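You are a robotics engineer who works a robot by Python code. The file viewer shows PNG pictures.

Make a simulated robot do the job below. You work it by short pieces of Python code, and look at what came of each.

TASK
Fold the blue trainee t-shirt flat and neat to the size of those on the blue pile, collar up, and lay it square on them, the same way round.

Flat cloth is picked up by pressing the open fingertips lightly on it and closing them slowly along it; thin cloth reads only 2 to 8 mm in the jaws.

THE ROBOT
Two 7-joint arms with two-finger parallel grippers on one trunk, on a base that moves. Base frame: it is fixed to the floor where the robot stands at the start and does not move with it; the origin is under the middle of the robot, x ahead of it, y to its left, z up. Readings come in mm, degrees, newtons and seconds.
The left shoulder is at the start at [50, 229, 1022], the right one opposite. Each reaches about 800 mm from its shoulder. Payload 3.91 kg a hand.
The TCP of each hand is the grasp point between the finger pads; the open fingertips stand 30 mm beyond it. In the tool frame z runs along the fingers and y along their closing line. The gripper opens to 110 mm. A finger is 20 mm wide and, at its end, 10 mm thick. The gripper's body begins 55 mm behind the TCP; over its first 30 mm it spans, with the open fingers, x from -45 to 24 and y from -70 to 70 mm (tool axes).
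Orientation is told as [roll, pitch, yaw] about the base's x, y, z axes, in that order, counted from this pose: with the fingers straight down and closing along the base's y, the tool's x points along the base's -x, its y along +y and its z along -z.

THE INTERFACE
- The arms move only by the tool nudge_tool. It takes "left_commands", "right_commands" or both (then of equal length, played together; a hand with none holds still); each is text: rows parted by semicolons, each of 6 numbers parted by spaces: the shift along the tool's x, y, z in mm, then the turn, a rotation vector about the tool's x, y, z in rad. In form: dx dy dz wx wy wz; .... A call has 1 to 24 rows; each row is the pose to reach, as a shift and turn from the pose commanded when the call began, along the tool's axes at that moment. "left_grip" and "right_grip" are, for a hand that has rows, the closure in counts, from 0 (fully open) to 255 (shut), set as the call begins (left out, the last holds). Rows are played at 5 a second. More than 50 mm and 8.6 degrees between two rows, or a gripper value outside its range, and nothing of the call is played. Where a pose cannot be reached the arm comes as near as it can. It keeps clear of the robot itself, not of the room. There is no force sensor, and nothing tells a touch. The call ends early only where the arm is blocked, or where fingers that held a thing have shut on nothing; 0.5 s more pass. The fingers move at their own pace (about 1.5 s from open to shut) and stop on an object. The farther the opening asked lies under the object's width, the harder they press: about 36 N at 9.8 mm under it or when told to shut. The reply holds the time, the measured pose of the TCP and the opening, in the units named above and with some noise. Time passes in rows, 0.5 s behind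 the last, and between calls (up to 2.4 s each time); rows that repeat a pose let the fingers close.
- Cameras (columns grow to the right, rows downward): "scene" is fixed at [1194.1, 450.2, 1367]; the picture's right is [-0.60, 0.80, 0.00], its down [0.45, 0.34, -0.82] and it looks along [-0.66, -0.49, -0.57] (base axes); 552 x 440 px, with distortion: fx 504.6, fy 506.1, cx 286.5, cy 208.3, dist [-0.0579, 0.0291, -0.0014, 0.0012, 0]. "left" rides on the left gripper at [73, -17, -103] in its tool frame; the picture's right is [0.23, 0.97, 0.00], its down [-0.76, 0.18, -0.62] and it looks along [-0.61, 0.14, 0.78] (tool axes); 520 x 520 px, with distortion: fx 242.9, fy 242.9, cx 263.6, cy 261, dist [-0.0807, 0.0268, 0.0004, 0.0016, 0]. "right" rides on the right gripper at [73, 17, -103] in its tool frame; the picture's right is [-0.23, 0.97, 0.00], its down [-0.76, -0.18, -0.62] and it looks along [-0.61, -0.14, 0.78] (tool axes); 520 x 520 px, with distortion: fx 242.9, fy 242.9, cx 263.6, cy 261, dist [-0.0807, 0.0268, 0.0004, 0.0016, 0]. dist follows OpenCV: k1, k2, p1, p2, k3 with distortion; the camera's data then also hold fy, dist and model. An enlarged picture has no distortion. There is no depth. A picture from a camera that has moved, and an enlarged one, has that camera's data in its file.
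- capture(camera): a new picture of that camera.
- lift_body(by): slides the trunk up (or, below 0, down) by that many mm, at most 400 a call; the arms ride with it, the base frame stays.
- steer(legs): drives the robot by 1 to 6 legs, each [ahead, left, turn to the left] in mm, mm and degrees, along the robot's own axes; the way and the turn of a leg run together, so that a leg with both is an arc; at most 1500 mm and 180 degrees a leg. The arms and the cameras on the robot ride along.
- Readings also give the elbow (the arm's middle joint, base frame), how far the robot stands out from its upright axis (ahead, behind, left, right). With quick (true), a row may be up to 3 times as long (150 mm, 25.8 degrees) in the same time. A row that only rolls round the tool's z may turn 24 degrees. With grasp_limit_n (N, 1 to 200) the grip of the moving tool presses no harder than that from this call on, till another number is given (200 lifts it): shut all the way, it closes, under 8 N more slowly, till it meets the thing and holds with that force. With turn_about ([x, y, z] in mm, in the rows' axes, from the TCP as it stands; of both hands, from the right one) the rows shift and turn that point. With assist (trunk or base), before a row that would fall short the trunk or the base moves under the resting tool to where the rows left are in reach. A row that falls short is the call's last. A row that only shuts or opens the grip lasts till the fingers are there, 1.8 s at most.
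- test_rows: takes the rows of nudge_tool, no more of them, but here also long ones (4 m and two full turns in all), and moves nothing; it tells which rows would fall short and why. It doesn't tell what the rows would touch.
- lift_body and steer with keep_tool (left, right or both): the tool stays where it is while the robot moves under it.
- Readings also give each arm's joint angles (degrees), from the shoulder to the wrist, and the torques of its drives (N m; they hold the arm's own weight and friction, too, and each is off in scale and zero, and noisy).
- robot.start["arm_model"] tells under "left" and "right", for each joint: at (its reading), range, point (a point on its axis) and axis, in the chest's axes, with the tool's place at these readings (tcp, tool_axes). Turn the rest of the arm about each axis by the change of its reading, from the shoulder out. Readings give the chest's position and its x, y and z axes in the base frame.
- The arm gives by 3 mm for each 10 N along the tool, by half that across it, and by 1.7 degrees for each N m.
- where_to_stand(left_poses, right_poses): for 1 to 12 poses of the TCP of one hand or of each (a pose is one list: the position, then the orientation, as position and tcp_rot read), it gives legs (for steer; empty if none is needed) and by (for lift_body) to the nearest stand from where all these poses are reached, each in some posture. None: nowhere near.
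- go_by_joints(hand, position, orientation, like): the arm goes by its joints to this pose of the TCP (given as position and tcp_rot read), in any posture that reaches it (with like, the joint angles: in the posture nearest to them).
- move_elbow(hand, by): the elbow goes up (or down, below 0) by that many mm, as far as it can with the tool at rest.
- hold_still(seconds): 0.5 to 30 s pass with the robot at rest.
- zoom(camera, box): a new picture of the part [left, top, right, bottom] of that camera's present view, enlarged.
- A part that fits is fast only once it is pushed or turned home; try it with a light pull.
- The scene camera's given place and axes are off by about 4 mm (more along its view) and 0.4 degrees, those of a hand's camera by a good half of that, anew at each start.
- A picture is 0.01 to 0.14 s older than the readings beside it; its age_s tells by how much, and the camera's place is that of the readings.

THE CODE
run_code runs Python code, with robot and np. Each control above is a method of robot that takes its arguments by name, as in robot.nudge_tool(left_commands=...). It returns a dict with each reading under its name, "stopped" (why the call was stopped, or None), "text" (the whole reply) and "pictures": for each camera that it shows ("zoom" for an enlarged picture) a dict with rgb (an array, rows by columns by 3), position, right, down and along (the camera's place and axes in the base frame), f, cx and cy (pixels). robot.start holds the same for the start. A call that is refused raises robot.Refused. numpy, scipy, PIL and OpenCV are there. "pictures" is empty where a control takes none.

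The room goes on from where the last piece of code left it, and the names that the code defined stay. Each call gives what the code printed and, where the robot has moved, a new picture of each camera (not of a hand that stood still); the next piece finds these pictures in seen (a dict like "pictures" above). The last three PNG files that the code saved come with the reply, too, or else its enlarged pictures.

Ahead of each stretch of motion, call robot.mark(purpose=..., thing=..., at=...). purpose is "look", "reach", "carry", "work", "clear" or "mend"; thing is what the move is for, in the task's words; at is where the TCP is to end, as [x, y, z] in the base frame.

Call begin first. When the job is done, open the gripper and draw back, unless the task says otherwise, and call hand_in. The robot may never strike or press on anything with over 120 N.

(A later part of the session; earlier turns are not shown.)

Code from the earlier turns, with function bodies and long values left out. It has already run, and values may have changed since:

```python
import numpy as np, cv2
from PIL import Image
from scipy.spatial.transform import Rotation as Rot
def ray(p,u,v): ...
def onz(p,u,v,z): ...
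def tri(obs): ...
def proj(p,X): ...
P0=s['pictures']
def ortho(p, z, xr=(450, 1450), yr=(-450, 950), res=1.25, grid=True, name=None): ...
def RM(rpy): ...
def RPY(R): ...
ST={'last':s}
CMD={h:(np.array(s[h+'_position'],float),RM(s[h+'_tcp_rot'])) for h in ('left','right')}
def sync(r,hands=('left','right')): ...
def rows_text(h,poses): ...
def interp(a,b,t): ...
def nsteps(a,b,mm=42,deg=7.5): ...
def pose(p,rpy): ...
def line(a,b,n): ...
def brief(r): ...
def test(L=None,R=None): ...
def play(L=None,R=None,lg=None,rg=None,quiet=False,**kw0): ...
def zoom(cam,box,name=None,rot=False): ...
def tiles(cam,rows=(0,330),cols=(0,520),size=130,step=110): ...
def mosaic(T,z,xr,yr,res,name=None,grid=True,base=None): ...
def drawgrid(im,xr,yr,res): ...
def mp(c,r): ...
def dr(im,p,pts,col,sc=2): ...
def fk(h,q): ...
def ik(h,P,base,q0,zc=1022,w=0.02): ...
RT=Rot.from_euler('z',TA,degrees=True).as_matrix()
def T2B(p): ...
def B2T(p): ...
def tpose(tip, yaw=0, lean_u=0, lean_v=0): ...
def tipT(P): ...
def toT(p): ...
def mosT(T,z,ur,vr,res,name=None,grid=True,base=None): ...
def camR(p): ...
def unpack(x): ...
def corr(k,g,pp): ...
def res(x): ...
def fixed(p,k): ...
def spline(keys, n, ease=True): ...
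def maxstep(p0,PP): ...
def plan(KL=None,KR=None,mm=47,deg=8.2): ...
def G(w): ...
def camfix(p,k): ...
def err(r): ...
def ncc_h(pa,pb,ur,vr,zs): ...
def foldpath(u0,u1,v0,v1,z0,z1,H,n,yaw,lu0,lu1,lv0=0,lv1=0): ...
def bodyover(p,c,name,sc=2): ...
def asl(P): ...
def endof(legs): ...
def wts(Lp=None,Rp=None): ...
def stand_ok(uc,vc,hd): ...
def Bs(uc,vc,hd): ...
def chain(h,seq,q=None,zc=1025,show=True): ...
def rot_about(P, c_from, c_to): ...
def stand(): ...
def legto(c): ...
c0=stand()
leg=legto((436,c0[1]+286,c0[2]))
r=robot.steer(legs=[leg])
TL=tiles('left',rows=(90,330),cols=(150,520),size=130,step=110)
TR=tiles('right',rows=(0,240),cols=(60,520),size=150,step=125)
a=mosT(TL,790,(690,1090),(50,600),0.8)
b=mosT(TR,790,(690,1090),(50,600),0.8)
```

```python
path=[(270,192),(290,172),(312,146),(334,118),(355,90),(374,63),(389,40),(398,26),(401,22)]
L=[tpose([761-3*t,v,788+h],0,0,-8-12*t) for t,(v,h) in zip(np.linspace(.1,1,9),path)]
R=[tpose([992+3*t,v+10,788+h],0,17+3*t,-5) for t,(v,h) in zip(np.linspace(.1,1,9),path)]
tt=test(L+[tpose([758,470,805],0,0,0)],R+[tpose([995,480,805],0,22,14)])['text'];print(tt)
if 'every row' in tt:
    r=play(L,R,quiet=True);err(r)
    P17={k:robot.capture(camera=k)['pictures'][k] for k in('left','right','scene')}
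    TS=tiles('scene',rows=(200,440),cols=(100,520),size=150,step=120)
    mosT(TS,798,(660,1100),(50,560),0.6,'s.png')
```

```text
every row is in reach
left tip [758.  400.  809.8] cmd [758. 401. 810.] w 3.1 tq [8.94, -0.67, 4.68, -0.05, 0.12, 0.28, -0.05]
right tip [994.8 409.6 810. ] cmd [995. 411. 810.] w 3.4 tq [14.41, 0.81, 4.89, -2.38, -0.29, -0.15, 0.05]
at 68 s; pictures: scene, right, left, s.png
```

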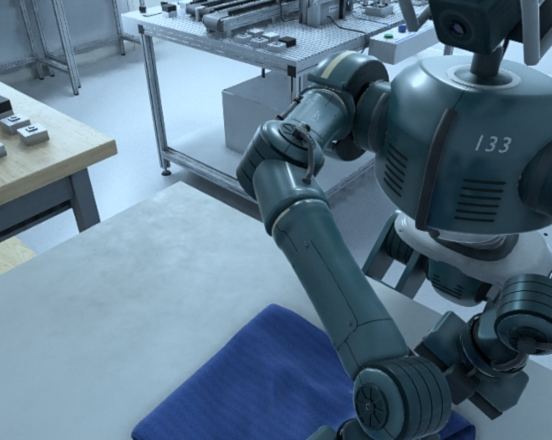

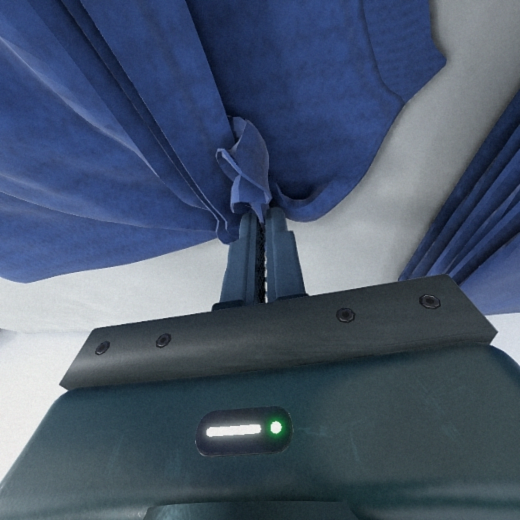

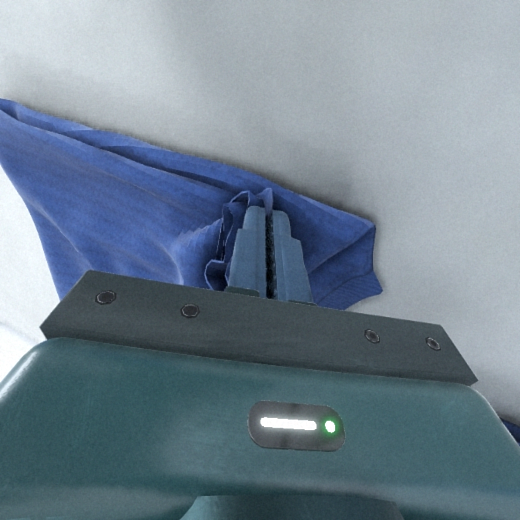

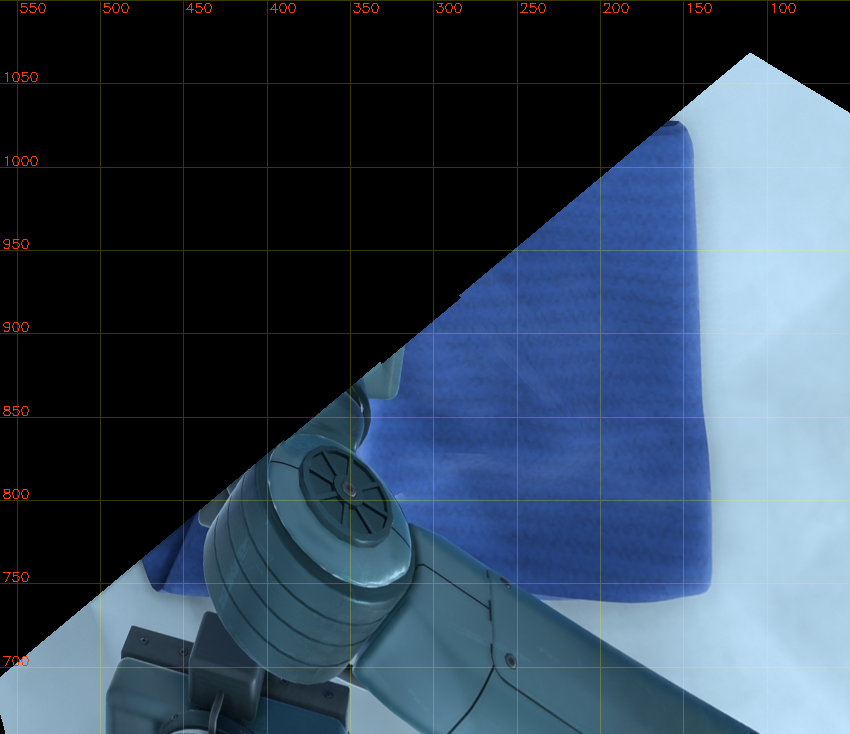

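```python
L=[tpose([758,407,805],0,0,-20),tpose([758,412,802],0,0,-20)]
R=[tpose([995,411,808],0,20,-5),tpose([995,411,806],0,20,-5)]
r=play(L,R,quiet=True)
robot.mark(purpose='clear',thing='blue t-shirt, hem',at=list(tpose([800,400,980],0)[0].round()))
L=[tpose([u,v,z],0,lu,lv) for u,v,z,lu,lv in ((758,414,802,0,-18),(758,424,802,0,-14),(758,442,803,0,-10),(758,460,806,0,-6),(760,472,825,0,-3),(768,470,865,0,0),(778,455,905,0,0),(788,430,940,0,0),(795,405,962,0,0))]
R=[tpose([u,v,z],0,lu,lv) for u,v,z,lu,lv in ((995,413,806,20,-3),(995,423,806,20,1),(995,441,807,20,5),(995,459,810,21,9),(995,470,830,21,11),(995,462,868,21,9),(995,440,905,20,6),(995,410,935,19,3),(995,378,955,18,0))]
tt=test(L,R)['text'];print(tt)
if 'every row' in tt:
    r=play(L,R,G(28),G(28),quiet=True);err(r)
```

```text
every row is in reach
left tip [795.2 403.7 962. ] cmd [795. 405. 962.] w 27.9 tq [10.41, -0.34, 5.2, -2.45, -0.07, 0.08, -0.03]
right tip [994.5 376.6 955.6] cmd [995. 378. 955.] w 28.6 tq [13.65, 1.22, 4.8, -2.49, -0.3, -0.07, 0.06]
at 71 s; pictures: scene, right, left
```

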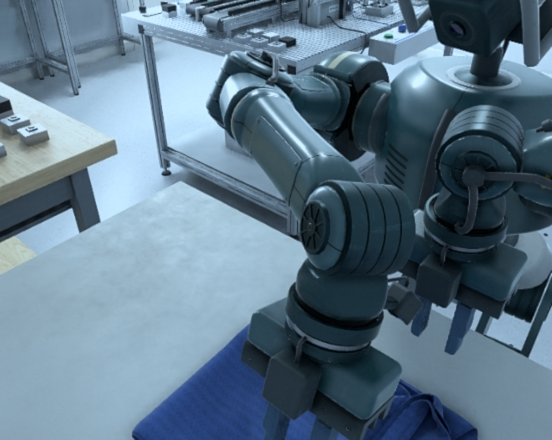

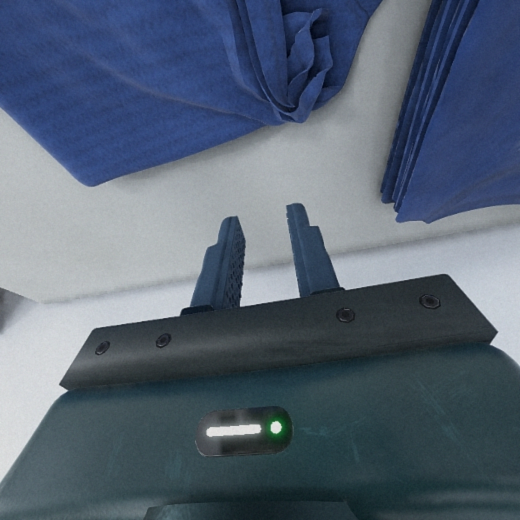

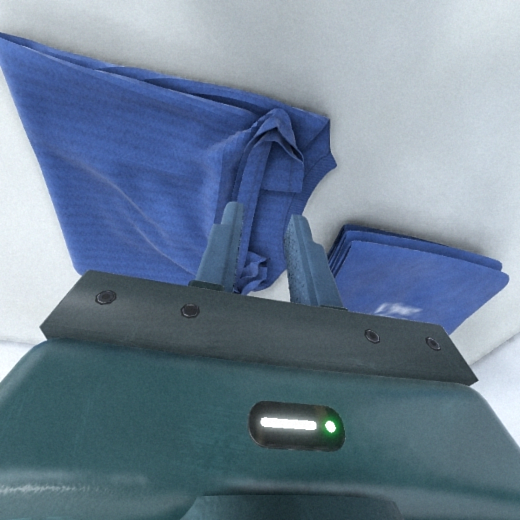

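```python
P18=dict(seen)
TL=tiles('left',rows=(0,330),cols=(0,520),size=130,step=110);TR=tiles('right',rows=(0,240),cols=(0,520),size=150,step=125)
a=mosT(TL,798,(690,1090),(90,560),0.65);b=mosT(TR,798,(690,1090),(90,560),0.65)
Image.fromarray(np.hstack([drawgrid(a,(690,1090),(90,560),0.65),drawgrid(b,(690,1090),(90,560),0.65)])).save('c.png')
z3=zoom('left',[160,70,350,260],'zl.png');z4=zoom('right',[190,0,370,180],'zr.png')
```

```text
at 71 s; pictures: c.png, zl.png, zr.png
```

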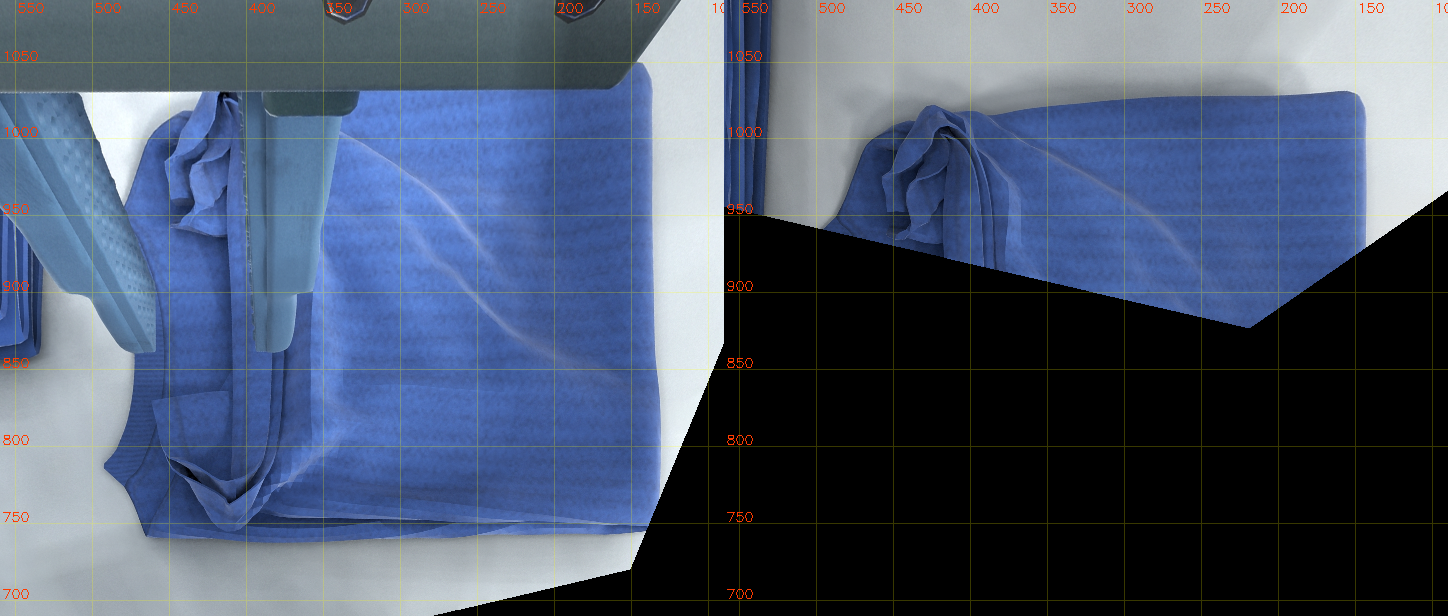

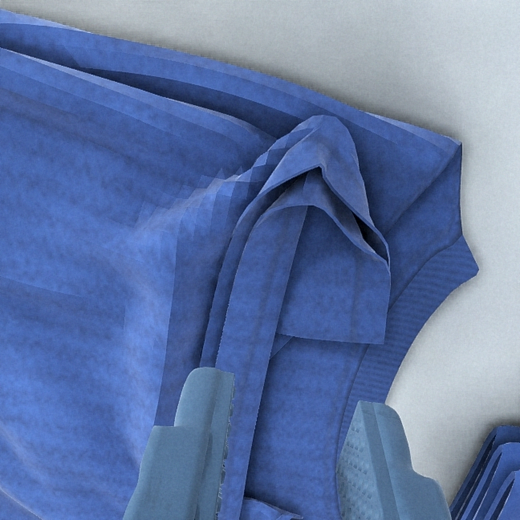

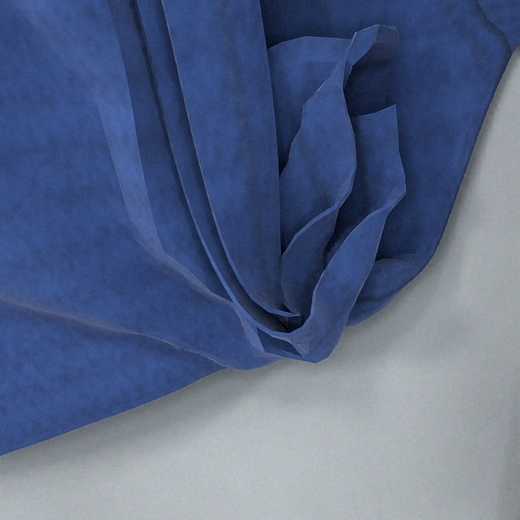

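```python
KR=[tpose([965,270,940],-20,12,4),tpose([905,200,880],-70,3,12),tpose([882,192,815],-90,0,15),tpose([882,192,786.5],-90,0,15)]
KL=[tpose([815,420,945],-25),tpose([860,385,890],-70),tpose([882,345,840],-90),tpose([882,338,812],-90)]
L,R=plan(KL,KR)
Ls=[tpose([882,v,z],-90) for v,z in ((340,801),(350,796),(368,794.5),(388,794),(408,793),(428,792),(446,791),(462,791),(474,793),(480,806),(478,840),(468,880),(452,918),(436,945))]
tt=test(L,R)['text'];print(len(L),tt)
if 'every row' in tt:
    robot.mark(purpose='reach',thing='blue t-shirt, pin the packet and get behind the turned-back hem',at=list(R[-1][0].round()))
    r=play(L,R,0,G(60),quiet=True);err(r)
    print(test(Ls)['text'])
```

```text
14 every row is in reach
left tip [881.1 336.9 811.8] cmd [882. 338. 812.] w 109.5 tq [13.91, 0.37, 5.9, -0.27, -0.05, 0.09, 0.04]
right tip [881.8 191.2 789.9] cmd [882.  192.  786.5] w 59.5 tq [8.75, -1.89, 4.15, 0.03, -0.12, -0.11, 0.09]
every row is in reach
at 74 s; pictures: scene, right, left
```

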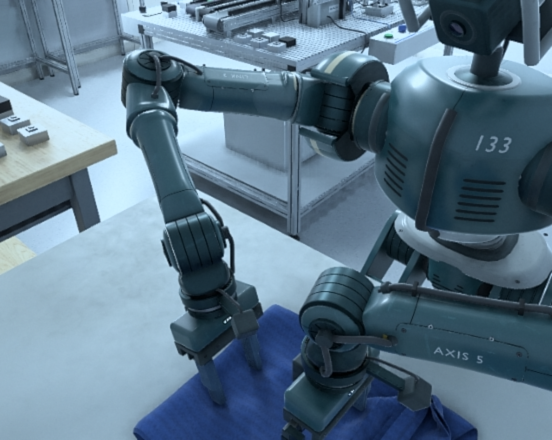

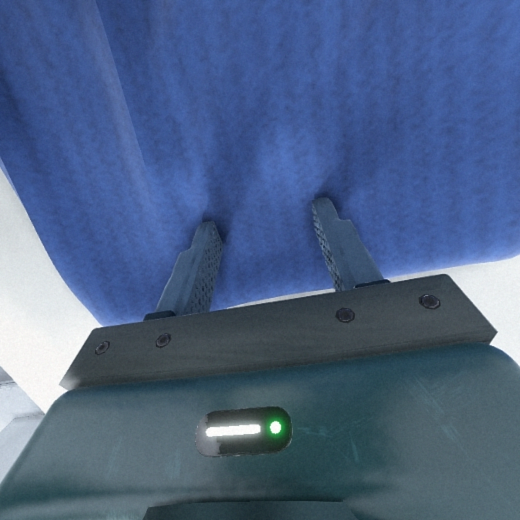

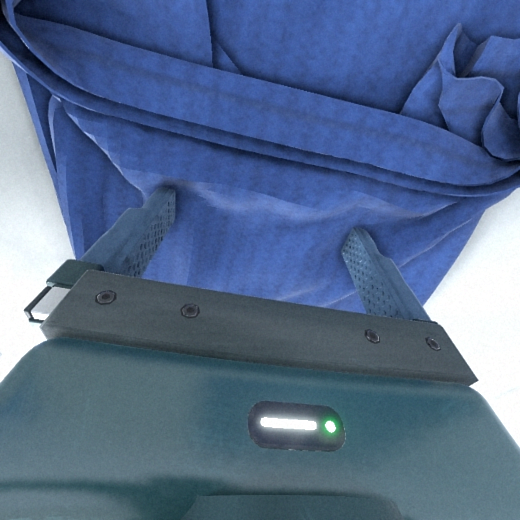

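```python
Ls=[tpose([882,v,z],-90) for v,z in ((346,808),(358,801),(372,796),(390,794.5),(408,794),(426,793),(444,792),(460,792),(473,793),(480,806),(476,840),(462,880),(444,918),(428,942))]
robot.mark(purpose='work',thing='blue t-shirt, brush the hem flat',at=list(Ls[8][0].round()))
r=play(Ls,None,quiet=True);err(r)
P19={k:robot.capture(camera=k)['pictures'][k] for k in('left','right','scene')}
TL=tiles('left',rows=(0,330),cols=(0,520),size=130,step=110)
mosT(TL,796,(690,1090),(90,560),0.5,'c.png');
```

```text
left tip [881.6 427.6 941.5] cmd [882. 428. 942.] w 109.5 tq [12.73, -0.35, 5.82, -1.62, -0.05, 0.04, -0.08]
right tip [881.6 191.5 789.9] cmd [882.  192.  786.5] w 59.2 tq [9.52, -1.81, 4.37, -0.45, -0.22, 0.02, 0.02]
at 78 s; pictures: scene, left, c.png
```

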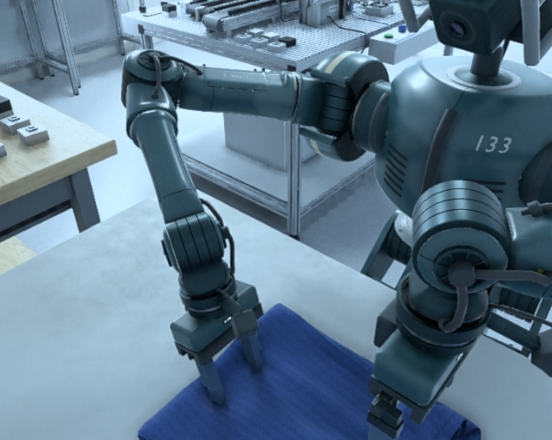

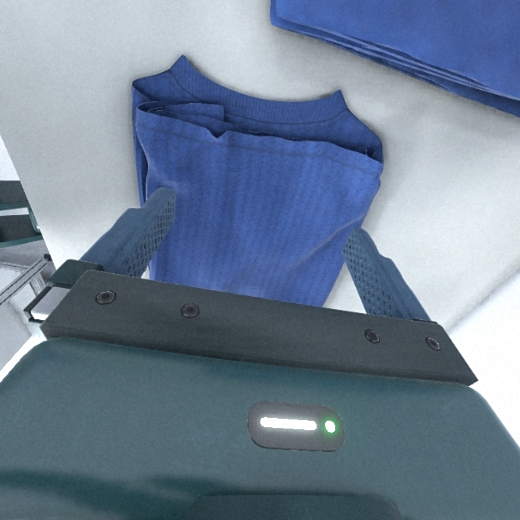

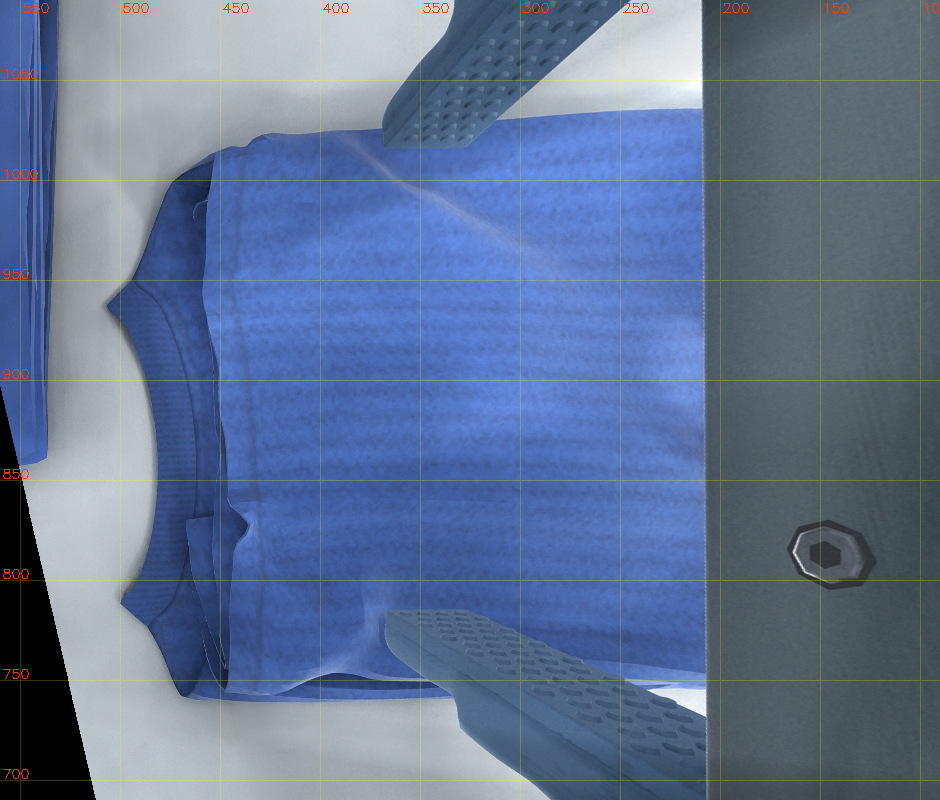

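```python
def gpose(tip,phi,beta,psi,yaw=-180):
    R=RT@Rot.from_euler('z',phi,degrees=True).as_matrix()@Rot.from_euler('x',beta,degrees=True).as_matrix()@Rot.from_euler('y',-psi,degrees=True).as_matrix()@RM([0,0,yaw])
    return (T2B(tip)-30*R[:,2],R)
brief(ST['last'])
bp=(405,225,0)
qL=chain('left',[('mid',tpose([940,300,900],-135,10),bp),('pinch',gpose([998,153,790],0,16,22),bp),('lift',gpose([998,300,1000],0,-25,22),bp),('rot',gpose([950,440,1160],45,-45,22),bp),('rot',gpose([870,480,1170],90,-60,22),bp)])
qR=chain('right',[('mid',tpose([820,160,880],-135,10,10),bp),('pinch',gpose([775,141,790],0,16,22),bp),('lift',gpose([775,300,1000],0,-25,22),bp),('rot',gpose([790,280,1160],45,-45,22),bp),('rot',gpose([870,257,1170],90,-60,22),bp)])
for zc in (1025,1150):
  for b in ((440,335,0),(425,335,8),(410,330,15),(385,320,20)):
    best=None
    for u in range(1100,1260,10):
        ok=True
        for h,v,q0 in (('left',793,qL),('right',570,qR)):
            q,e,el=ik(h,gpose([u,v,1215],90,-92,22),Bs(*b),q0,zc);ok&=e<1
        if ok: best=u
        else: break
    e2=[round(ik(h,gpose([870,v,850],90,-68,22),Bs(*b),q0,zc)[1],1) for h,v,q0 in (('left',793,qL),('right',570,qR))]
    print(zc,b,best,e2)
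```

```text
left [904.2, 377.8, 971.5] [-0.1, -0.1, -93.2] w 109.5 q [112.3, 36.9, -94.2, 99.1, 109.2, -96.3, -27.5] elb [765.1, 640.9, 1122.0]
right [890.7, 134.2, 818.9] [-0.4, 15.1, -93.4] w 59.2 q [107.1, 36.3, -115.9, 104.9, -72.1, 58.5, -29.3] elb [733.0, -155.0, 1092.9]
t 77.9 base [453.5, 259.2, -3.0] chest [452.6, 259.1, 1024.7] out [520.0, 300.0, 460.0, 470.0] stopped None
left mid [106.  22. -97.  84.  96. -86. -74.] 0.0 [ 739.  552. 1105.]
left pinch [  94.  -19. -111.   42.   82.  -81. -120.] 0.0 [ 742.  337. 1040.]
left lift [ 106.   31.  -85.   80.   99.  -72. -124.] 0.0 [ 719.  598. 1103.]
left rot [122.  51. -80.  96.  88. -81. -77.] 0.0 [ 632.  681. 1141.]
left rot [ 131.   48.  -84.  118.   67. -109.  -22.] 0.0 [ 622.  672. 1171.]
right mid [ 126.   31. -117.  116.  -72.   60.   32.] 0.0 [ 683. -149. 1178.]
right pinch [ 103.   43. -113.  138. -120.   61.  107.] 0.0 [ 689. -203. 1072.]
right lift [124. -13. -90.  83. -77. 112.  86.] 0.0 [ 701.   86. 1193.]
right rot [140.  -2. -81.  89. -88. 110.  32.] 0.0 [ 653.   27. 1263.]
right rot [ 127.   25.  -80.  109. -106.   75.   -9.] 0.0 [ 684. -117. 1201.]
1025 (440, 335, 0) 1100 [np.float64(0.0), np.float64(0.0)]
1025 (425, 335, 8) 1150 [np.float64(0.0), np.float64(0.0)]
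1025 (410, 330, 15) 1160 [np.float64(0.0), np.float64(0.0)]
1025 (385, 320, 20) 1120 [np.float64(0.0), np.float64(0.0)]
1150 (440, 335, 0) 1130 [np.float64(0.0), np.float64(25.3)]
1150 (425, 335, 8) 1180 [np.float64(0.0), np.float64(2.0)]
1150 (410, 330, 15) 1190 [np.float64(0.0), np.float64(0.0)]
1150 (385, 320, 20) 1140 [np.float64(0.0), np.float64(0.0)]
at 78 s; pictures: none, as the robot has not moved
```

```python
c0=stand();c1=(406,226,c0[2])
Lp=rot_about(gpose([996,153,860],0,16,22),c1,c0);Rp=rot_about(gpose([778,143,860],0,16,22),c1,c0)
KL=[tpose([950,330,915],-130,10,6),Lp]
KR=[tpose([880,192,825],-92,0,15),tpose([845,196,858],-130,10,16),Rp]
L,R=plan(KL,KR)
tt=test(L,R)['text'];print(len(L),tt,legto(c1))
if 'every row' in tt:
    robot.mark(purpose='reach',thing='folded blue t-shirt, corners of the fold',at=list(gpose([996,153,790],0,16,22)[0].round()))
    r=play(L,R,G(42),G(42),quiet=True)
    if not ST['bad']:
        r=robot.steer(legs=[legto(c1)]);sync(r);brief(r);err(r);print(stand())
```

```text
13 every row is in reach [-32.5, -58.0, 0.0]
left [991.6, 89.8, 886.1] [-17.2, 21.1, 170.6] w 41.5 q [100.0, -17.9, -103.9, 42.3, 82.0, -87.6, -123.2] elb [758.0, 299.0, 1070.1]
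right [772.8, 91.2, 886.8] [-16.9, 21.1, 170.8] w 41.1 q [128.2, 40.0, -121.4, 137.6, -99.7, 52.5, 102.9] elb [646.0, -226.0, 1170.0]
t 82.5 base [415.5, 200.4, -2.8] chest [416.9, 202.0, 1024.7] out [630.0, 300.0, 300.0, 490.0] stopped None
left tip [996.3 152.7 859.4] cmd [996.3 152.7 859.4] w 41.5 tq [15.34, 1.84, 3.71, -1.39, -0.48, 0.04, -0.05]
right tip [777.7 141.8 860. ] cmd [777.7 141.8 860. ] w 41.1 tq [8.81, -2.88, 5.45, -1.81, -0.31, -0.13, 0.04]
(np.float64(403.66550791698313), np.float64(223.28136446672858), 0.40000000000000036)
at 82 s; pictures: scene, right, left
```

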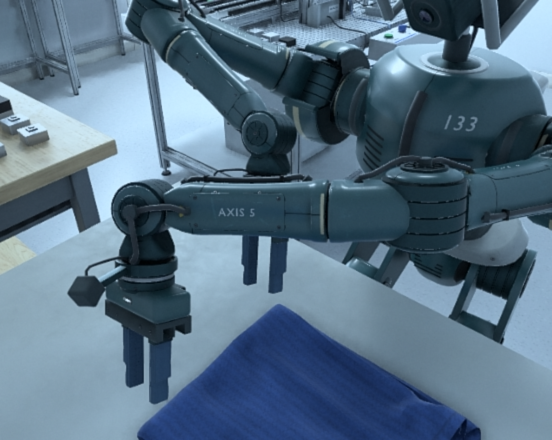

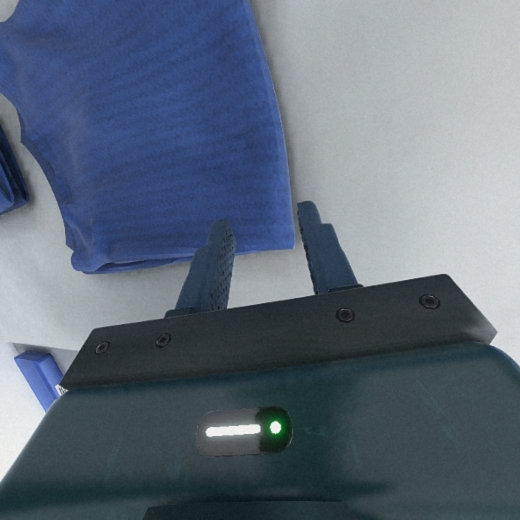

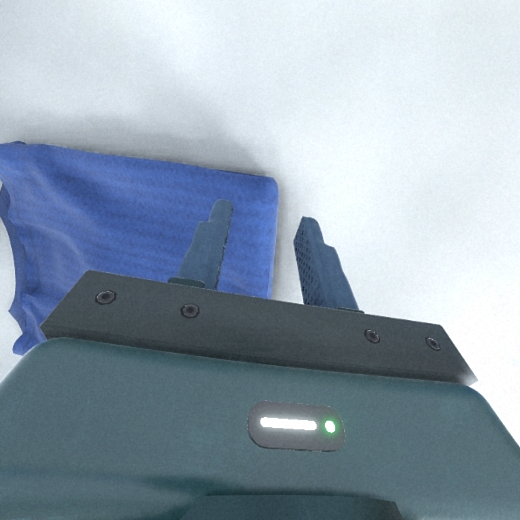

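```python
P20=dict(seen)
TL=tiles('left',rows=(120,330),cols=(0,380),size=130,step=110);TR=tiles('right',rows=(0,300),cols=(0,380),size=130,step=110)
a=mosT(TL,792,(700,1080),(90,520),0.6);b=mosT(TR,792,(700,1080),(90,520),0.6)
Image.fromarray(np.hstack([drawgrid(a,(700,1080),(90,520),0.6),drawgrid(b,(700,1080),(90,520),0.6)])).save('c.png')
TS=tiles('scene',rows=(280,440),cols=(100,520),size=150,step=120)
mosT(TS,796,(700,1080),(90,520),0.6,'s.png');
```

```text
at 82 s; pictures: c.png, s.png
```

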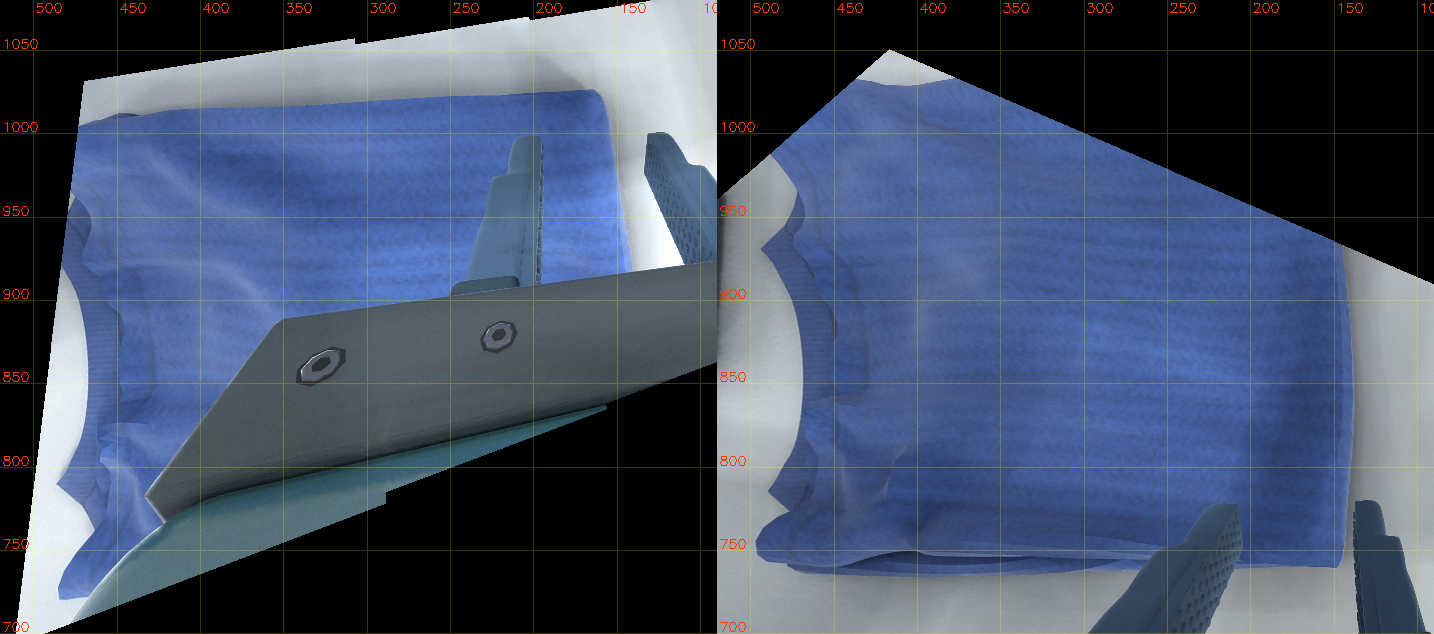

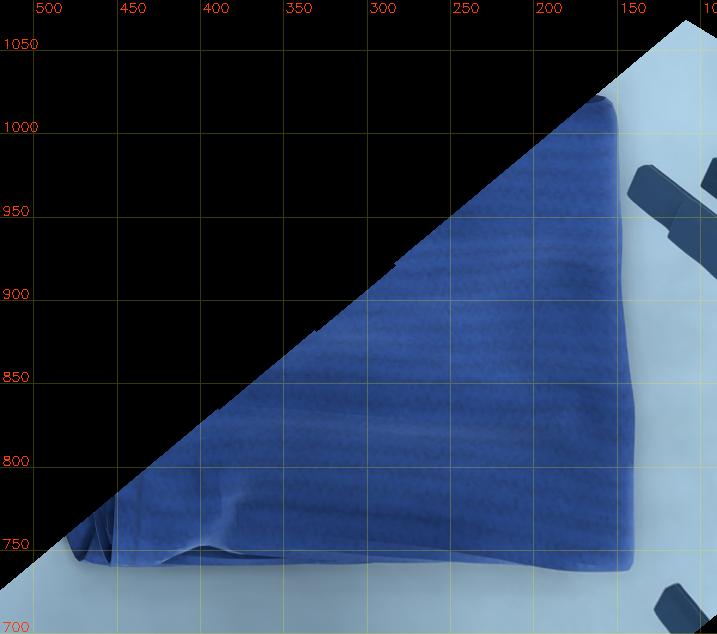

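```python
L=[gpose([996,v,z],0,16,22) for v,z in ((157,832),(162,808),(164,796),(164,789.5))]
R=[gpose([775,v,z],0,16,22) for v,z in ((146,832),(151,808),(153.5,795),(153.5,788))]
tt=test(L,R)['text'];print(tt)
if 'every row' in tt:
    r=play(L,R,quiet=True);err(r)
    z3=zoom('left',[190,140,340,290],'zl.png');z4=zoom('right',[190,140,340,290],'zr.png');zs=zoom('scene',[130,370,230,440],'zs.png')
```

```text
every row is in reach
left tip [995.5 163.4 796.1] cmd [996.  164.  789.5] w 40.8 tq [9.08, 0.39, 2.27, -0.1, 0.49, 0.4, -0.03]
right tip [773.8 153.  791.9] cmd [775.  153.5 788. ] w 41.1 tq [6.35, -2.59, 3.1, 0.8, 0.25, -0.53, 0.24]
at 84 s; pictures: scene, right, left, zl.png, zr.png, zs.png
```

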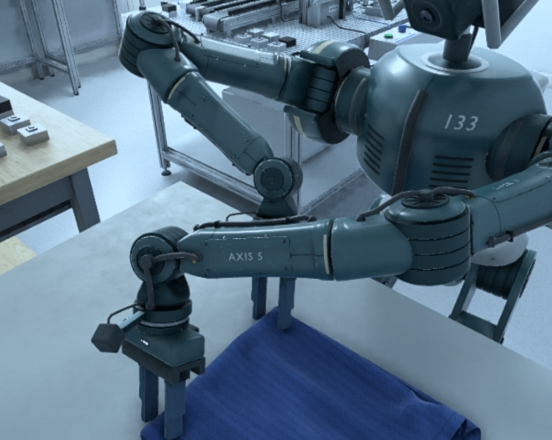

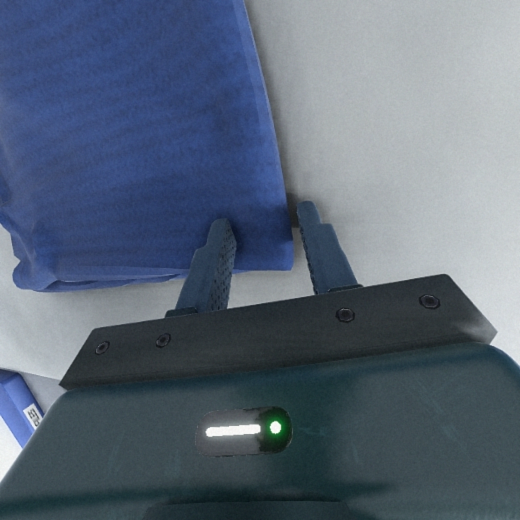

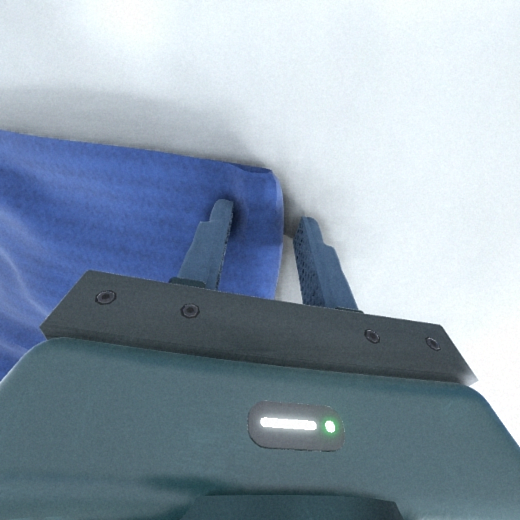

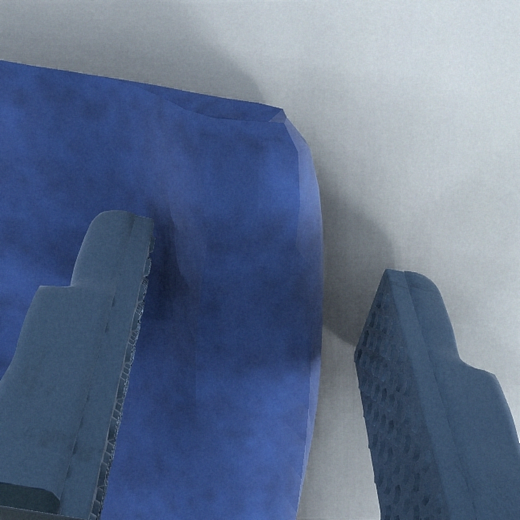

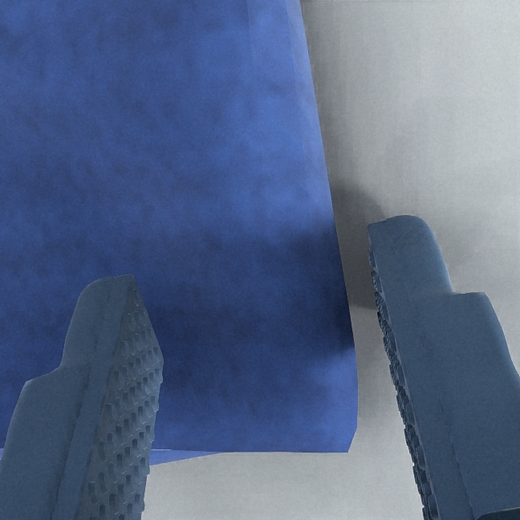

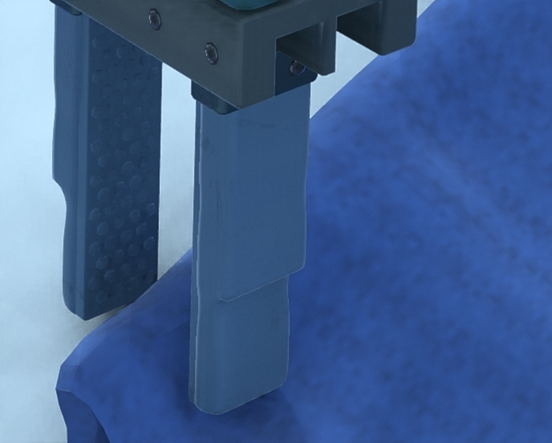

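```python
robot.mark(purpose='work',thing='folded blue t-shirt, pinch the fold',at=list(gpose([996,179,790],0,11,22)[0].round()))
r=play([gpose([996,165,790],0,10.5,22)],[gpose([775,155,786],0,10.5,22)],quiet=True);err(r)
sh=(10,15,16,16)
L=[gpose([996,165+d,790],0,b,22) for d,b in zip(sh,(12,14,15,15))]
R=[gpose([775,155+d,786],0,b,22) for d,b in zip(sh,(12,14,15,15))]
r=play(L,R,255,255,quiet=True);err(r)
z3=zoom('left',[190,140,340,290],'zl.png');z4=zoom('right',[190,140,340,290],'zr.png');zs=zoom('scene',[130,370,230,440],'zs.png')
```

```text
left tip [995.5 164.4 793.8] cmd [996. 165. 790.] w 41.1 tq [11.57, -0.15, 2.99, -0.89, 0.04, 0.03, -0.06]
right tip [773.7 154.1 788.9] cmd [775. 155. 786.] w 41.5 tq [7.44, -1.79, 4.17, -0.4, -0.36, -0.58, 0.06]
left tip [996.  180.8 795.5] cmd [996. 181. 790.] w 7.8 tq [10.68, 0.68, 3.02, -0.06, 0.51, 0.04, -0.01]
right tip [775.4 170.7 790.6] cmd [775. 171. 786.] w 7.1 tq [7.04, -2.16, 3.33, 0.79, 0.28, -0.39, 0.11]
at 86 s; pictures: scene, right, left, zl.png, zr.png, zs.png
```

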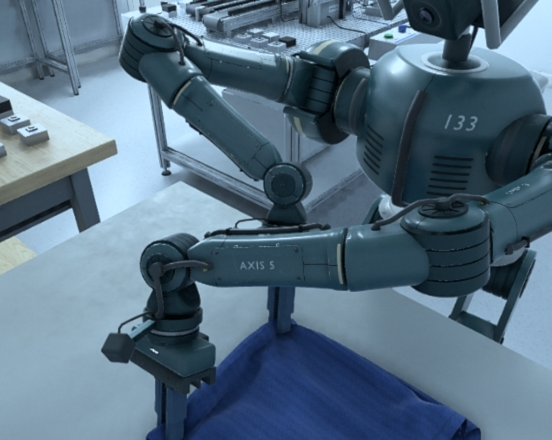

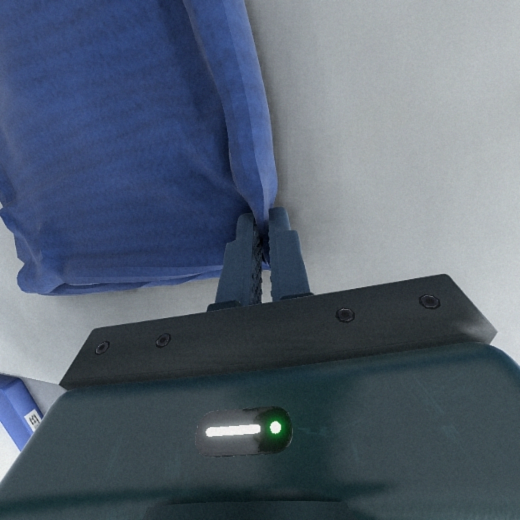

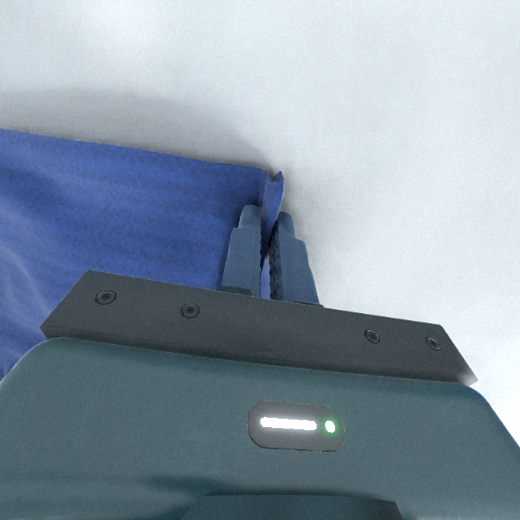

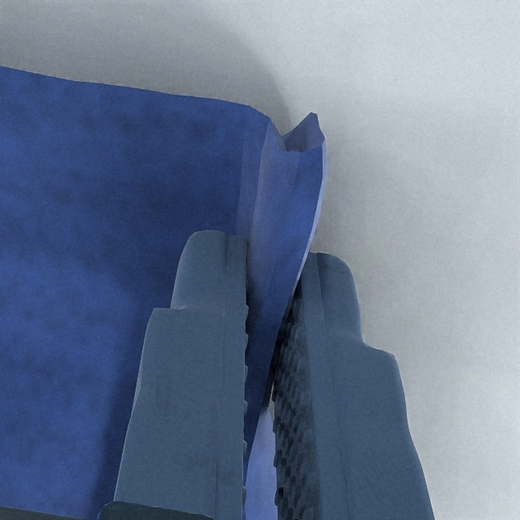

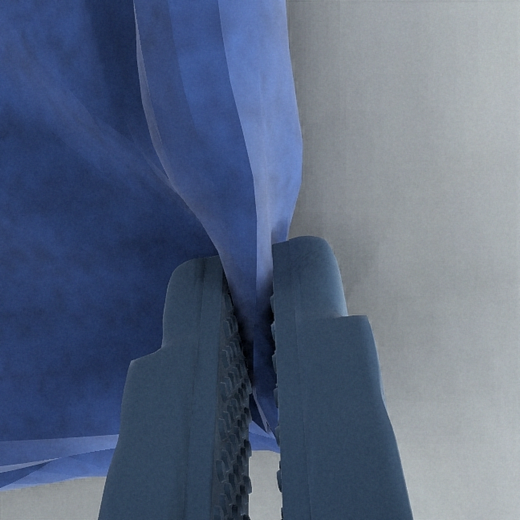

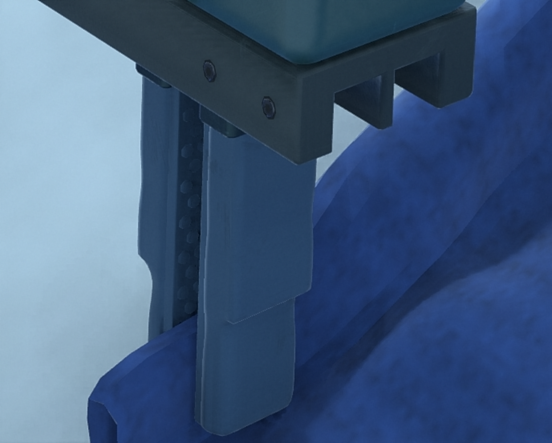

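```python
path=[(2,10,13),(10,32,9),(24,62,3),(40,96,-3),(57,132,-9),(73,166,-14),(86,196,-18),(93,215,-20)]
L=[gpose([996.5,181+s_-10*s_/93,795+h-4*h/215],0,b,22) for s_,h,b in path]
R=[gpose([774.5,171+s_,790+h],0,b,22) for s_,h,b in path]
tt=test(L,R)['text'];print(tt)
if 'every row' in tt:
    robot.mark(purpose='carry',thing='folded blue t-shirt, to the blue pile',at=list(gpose([875,793,850],90,-68,22)[0].round()))
    r=play(L,R,quiet=True);err(r)
    if not ST['bad'] and min(r['left_width'],r['right_width'])>2.5:
        r=robot.lift_body(by=140);sync(r);brief(r);err(r)
```

```text
every row is in reach
left tip [ 996.   264.1 1006.6] cmd [ 996.5  264.  1006. ] w 7.1 tq [15.45, 0.52, 6.48, -0.88, -0.23, 0.73, 0.02]
right tip [ 774.   264.5 1005.3] cmd [ 774.5  264.  1005. ] w 6.8 tq [9.41, 3.99, 4.48, -3.36, -0.43, 0.33, 0.09]
left [998.9, 218.1, 1171.3] [21.4, 20.7, -175.4] w 7.1 q [107.6, 23.3, -85.2, 76.1, 95.8, -76.6, -121.2] elb [763.0, 517.0, 1254.8]
right [777.9, 230.2, 1169.8] [21.5, 20.6, -175.3] w 6.8 q [138.2, -4.5, -101.4, 93.7, -64.5, 94.8, 84.8] elb [664.0, 3.1, 1391.0]
t 90.2 base [415.4, 200.2, -2.9] chest [416.8, 201.6, 1164.8] out [630.0, 300.0, 400.0, 300.0] stopped None
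left tip [ 996.4  264.  1145.2] cmd [ 996.4  264.  1145.2] w 7.1 tq [16.38, -0.26, 6.54, -1.33, -0.08, 0.51, -0.04]
right tip [ 775.1  263.7 1143.7] cmd [ 775.1  263.7 1143.7] w 6.8 tq [9.55, 4.33, 4.8, -3.92, -0.33, 0.54, 0.05]
at 90 s; pictures: scene, right, left
```

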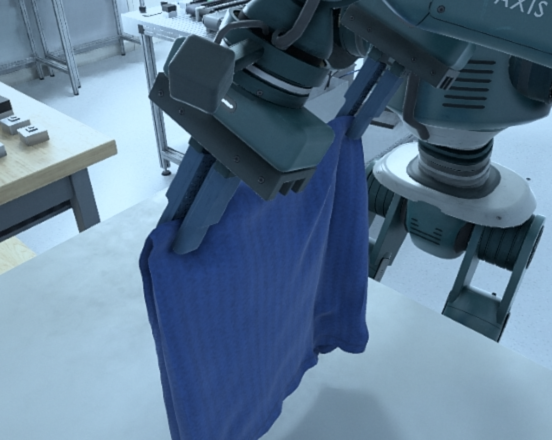

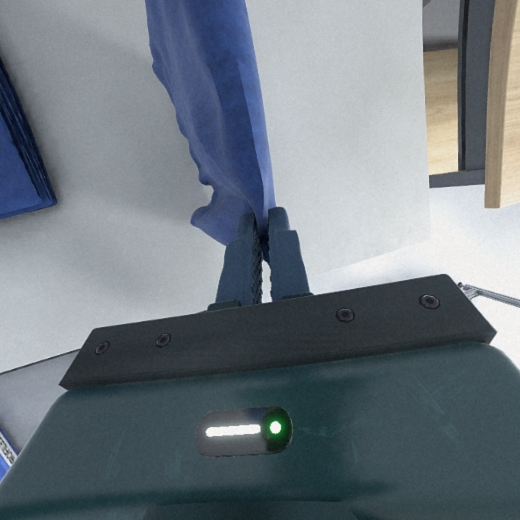

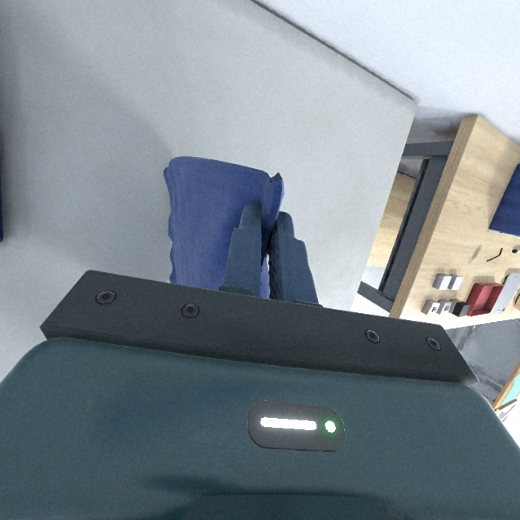

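```python
HS=110.7
def pair(u,v,z,phi,beta,psi=22,hs=None):
    hs=HS if hs is None else hs
    d=np.array([np.cos(np.radians(phi)),np.sin(np.radians(phi)),0])*hs
    c=np.array([u,v,z],float)
    return gpose(c+d,phi,beta,psi),gpose(c-d,phi,beta,psi)
n=17;L=[];R=[]
for i in range(1,n+1):
    t=i/n;e=0.45*t+0.55*(1-np.cos(np.pi*t))/2
    ez=min(1,1.7*e)
    a,b=pair(885.7+(938-885.7)*e,264+(455-264)*e**1.4,1145+68*ez,78*e,-20-60*e**1.1);L.append(a);R.append(b)
print(maxstep(CMD['left'],L),maxstep(CMD['right'],R))
tt=test(L,R)['text'];print(tt)
qL=np.array(ST['last']['left_joint angles']);qR=np.array(ST['last']['right_joint angles'])
bp=stand()
qL=chain('left',[(str(i),L[i],bp) for i in (4,8,12,16)],qL,1165);qR=chain('right',[(str(i),R[i],bp) for i in (4,8,12,16)],qR,1165)
for b in ((425,335,10),(418,333,12),(412,331,14),(440,345,12),(430,345,12)):
    best=None
    for u in range(1100,1260,5):
        a,c=pair(u,682,1200,90,-88)
        if ik('left',a,Bs(*b),qL,1165)[1]<1 and ik('right',c,Bs(*b),qR,1165)[1]<1: best=u
        else: break
    a,c=pair(872,682,850,90,-68)
    print(b,best,round(ik('left',a,Bs(*b),qL,1165)[1],1),round(ik('right',c,Bs(*b),qR,1165)[1],1))
```

```text
(np.float64(25.217272685829226), np.float64(7.6722189403771175)) (np.float64(14.25003944129077), np.float64(7.6722189403771175))
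every row is in reach
left 4 [ 108.   36.  -84.   85.   92.  -71. -102.] 0.0 [ 702.  618. 1249.]
left 8 [108.  53. -81. 102.  78. -64. -74.] 0.0 [ 643.  689. 1229.]
left 12 [101.  68. -79. 118.  49. -62. -42.] 0.0 [ 582.  733. 1195.]
left 16 [ 96.  74. -79. 126.  27. -66. -22.] 0.0 [ 555.  745. 1180.]
right 4 [ 141.   -4. -101.   94.  -72.   98.   64.] 0.0 [ 653.   38. 1400.]
right 8 [ 144.   -5. -103.   97.  -86.   93.   41.] 0.0 [ 637.   42. 1412.]
right 12 [ 145.   -6. -110.  103. -109.   79.   33.] 0.0 [ 638.   46. 1411.]
right 16 [ 141.   -7. -117.  104. -130.   69.   36.] 0.0 [ 652.   52. 1398.]
(425, 335, 10) 1200 0.0 1.0
(418, 333, 12) 1200 0.0 0.0
(412, 331, 14) 1200 0.0 0.0
(440, 345, 12) 1235 0.0 0.0
(430, 345, 12) 1225 0.0 0.0
at 91 s; pictures: scene
```

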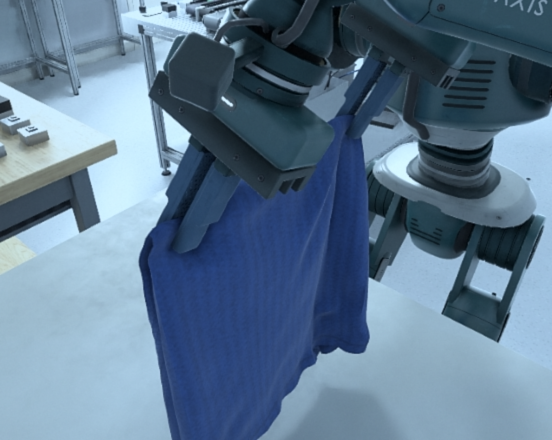

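```python
r=play(L,R,quiet=True);err(r)
def stand_ok(uc,vc,hd,z=942.):
    Rz=Rot.from_euler('z',hd,degrees=True).as_matrix()
    def P(x,y): return tpose(np.array([uc,vc,0])+Rz@np.array([x,y,z]),hd)
    return wts([P(50+545,229),P(150,229+535)],[P(50+545,-229),P(150,-229-535)])
c0=stand();Rh=Rot.from_euler('z',c0[2],degrees=True).as_matrix()
for dh in (0,15):
    for da in (75,0,-75):
        for dl in (0,75,150):
            c=np.array([c0[0],c0[1],0])+Rh@np.array([da,dl,0]);a=stand_ok(c[0],c[1],c0[2]+dh)
            print(dh,c[:2].round(),a[0],a[2])
```

```text
left tip [ 960.4  562.4 1214.5] cmd [ 961.   563.3 1213. ] w 6.8 tq [9.75, -1.59, 6.67, -0.75, -0.96, 0.26, 0.03]
right tip [ 914.2  346.3 1214.2] cmd [ 915.   346.7 1213. ] w 6.5 tq [9.87, 4.27, 4.07, -4.58, -0.89, 0.64, 0.0]
0 [479. 223.] None None
0 [478. 298.] None None
0 [478. 373.] None None
0 [404. 223.] (404, 223, np.float64(0.3)) 0.0
0 [403. 298.] (403, 298, np.float64(0.3)) 0.0
0 [403. 373.] None None
0 [329. 223.] (404, 223, np.float64(0.3)) 0.0
0 [328. 298.] (403, 298, np.float64(0.3)) 0.0
0 [328. 373.] None None
15 [479. 223.] None None
15 [478. 298.] None None
15 [478. 373.] None None
15 [404. 223.] (404, 223, np.float64(15.3)) 0.0
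15 [403. 298.] (403, 298, np.float64(15.3)) 0.0
15 [403. 373.] None None
15 [329. 223.] (404, 223, np.float64(15.3)) 0.0
15 [328. 298.] (403, 298, np.float64(15.3)) 0.0
15 [328. 373.] None None
at 96 s; pictures: scene, right, left
```

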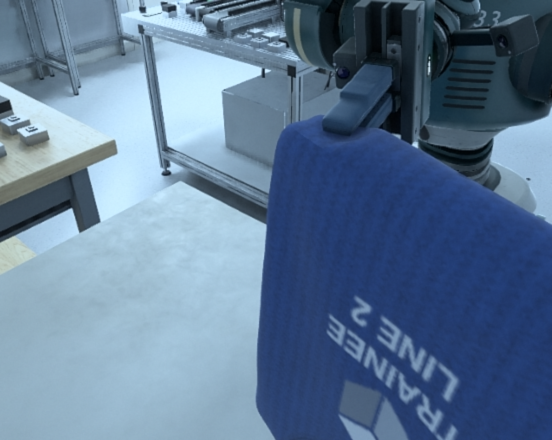

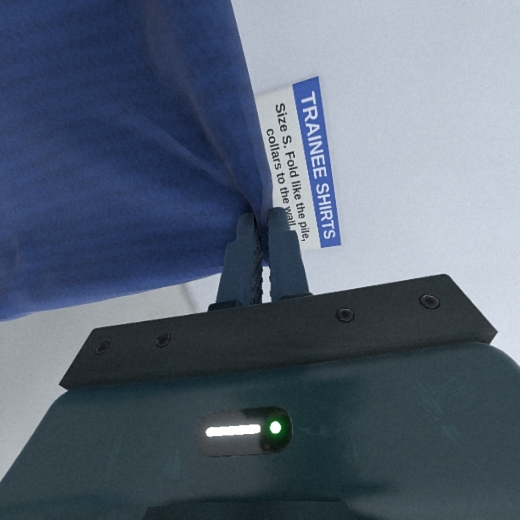

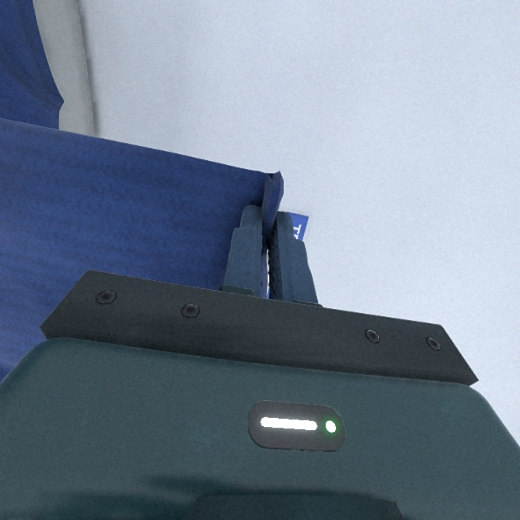

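```python
print('scene cam in right/left pic',proj(seen['right'],P0['scene']['position']),proj(seen['left'],P0['scene']['position']))
leg=legto((420,331,12));print(leg)
r=robot.steer(legs=[leg]);sync(r);brief(r);err(r);print(stand())
```

```text
scene cam in right/left pic [[410.8 -42.8]] [[378.9 232.4]]
[27.9, 105.7, 11.7]
left [921.7, 684.6, 1219.6] [80.4, 3.9, -73.8] w 6.8 q [101.1, 74.1, -83.9, 125.9, 28.5, -66.4, -21.3] elb [526.0, 829.0, 1186.2]
right [900.8, 464.5, 1218.8] [80.8, 3.8, -73.7] w 6.5 q [140.7, -6.5, -115.5, 104.3, -130.2, 70.6, 34.7] elb [706.9, 147.9, 1395.8]
t 101.0 base [437.0, 292.0, 6.8] chest [437.4, 292.8, 1164.3] out [560.0, 300.0, 580.0, 300.0] stopped stopped in leg 1: the robot was blocked (the scanner: something stands in the base's way); the commanded pose is now the measured one
left tip [ 909.8  745.1 1214.6] cmd [ 909.8  745.1 1214.6] w 6.8 tq [9.37, -0.87, 6.26, -1.21, -1.01, 0.33, 0.09]
right tip [ 901.3  524.2 1214. ] cmd [ 901.3  524.2 1214. ] w 6.5 tq [10.15, 4.12, 4.2, -4.4, -0.89, 0.56, -0.02]
(np.float64(420.0187344895219), np.float64(315.93870082315107), 10.0)
at 101 s; pictures: scene, right, left
```

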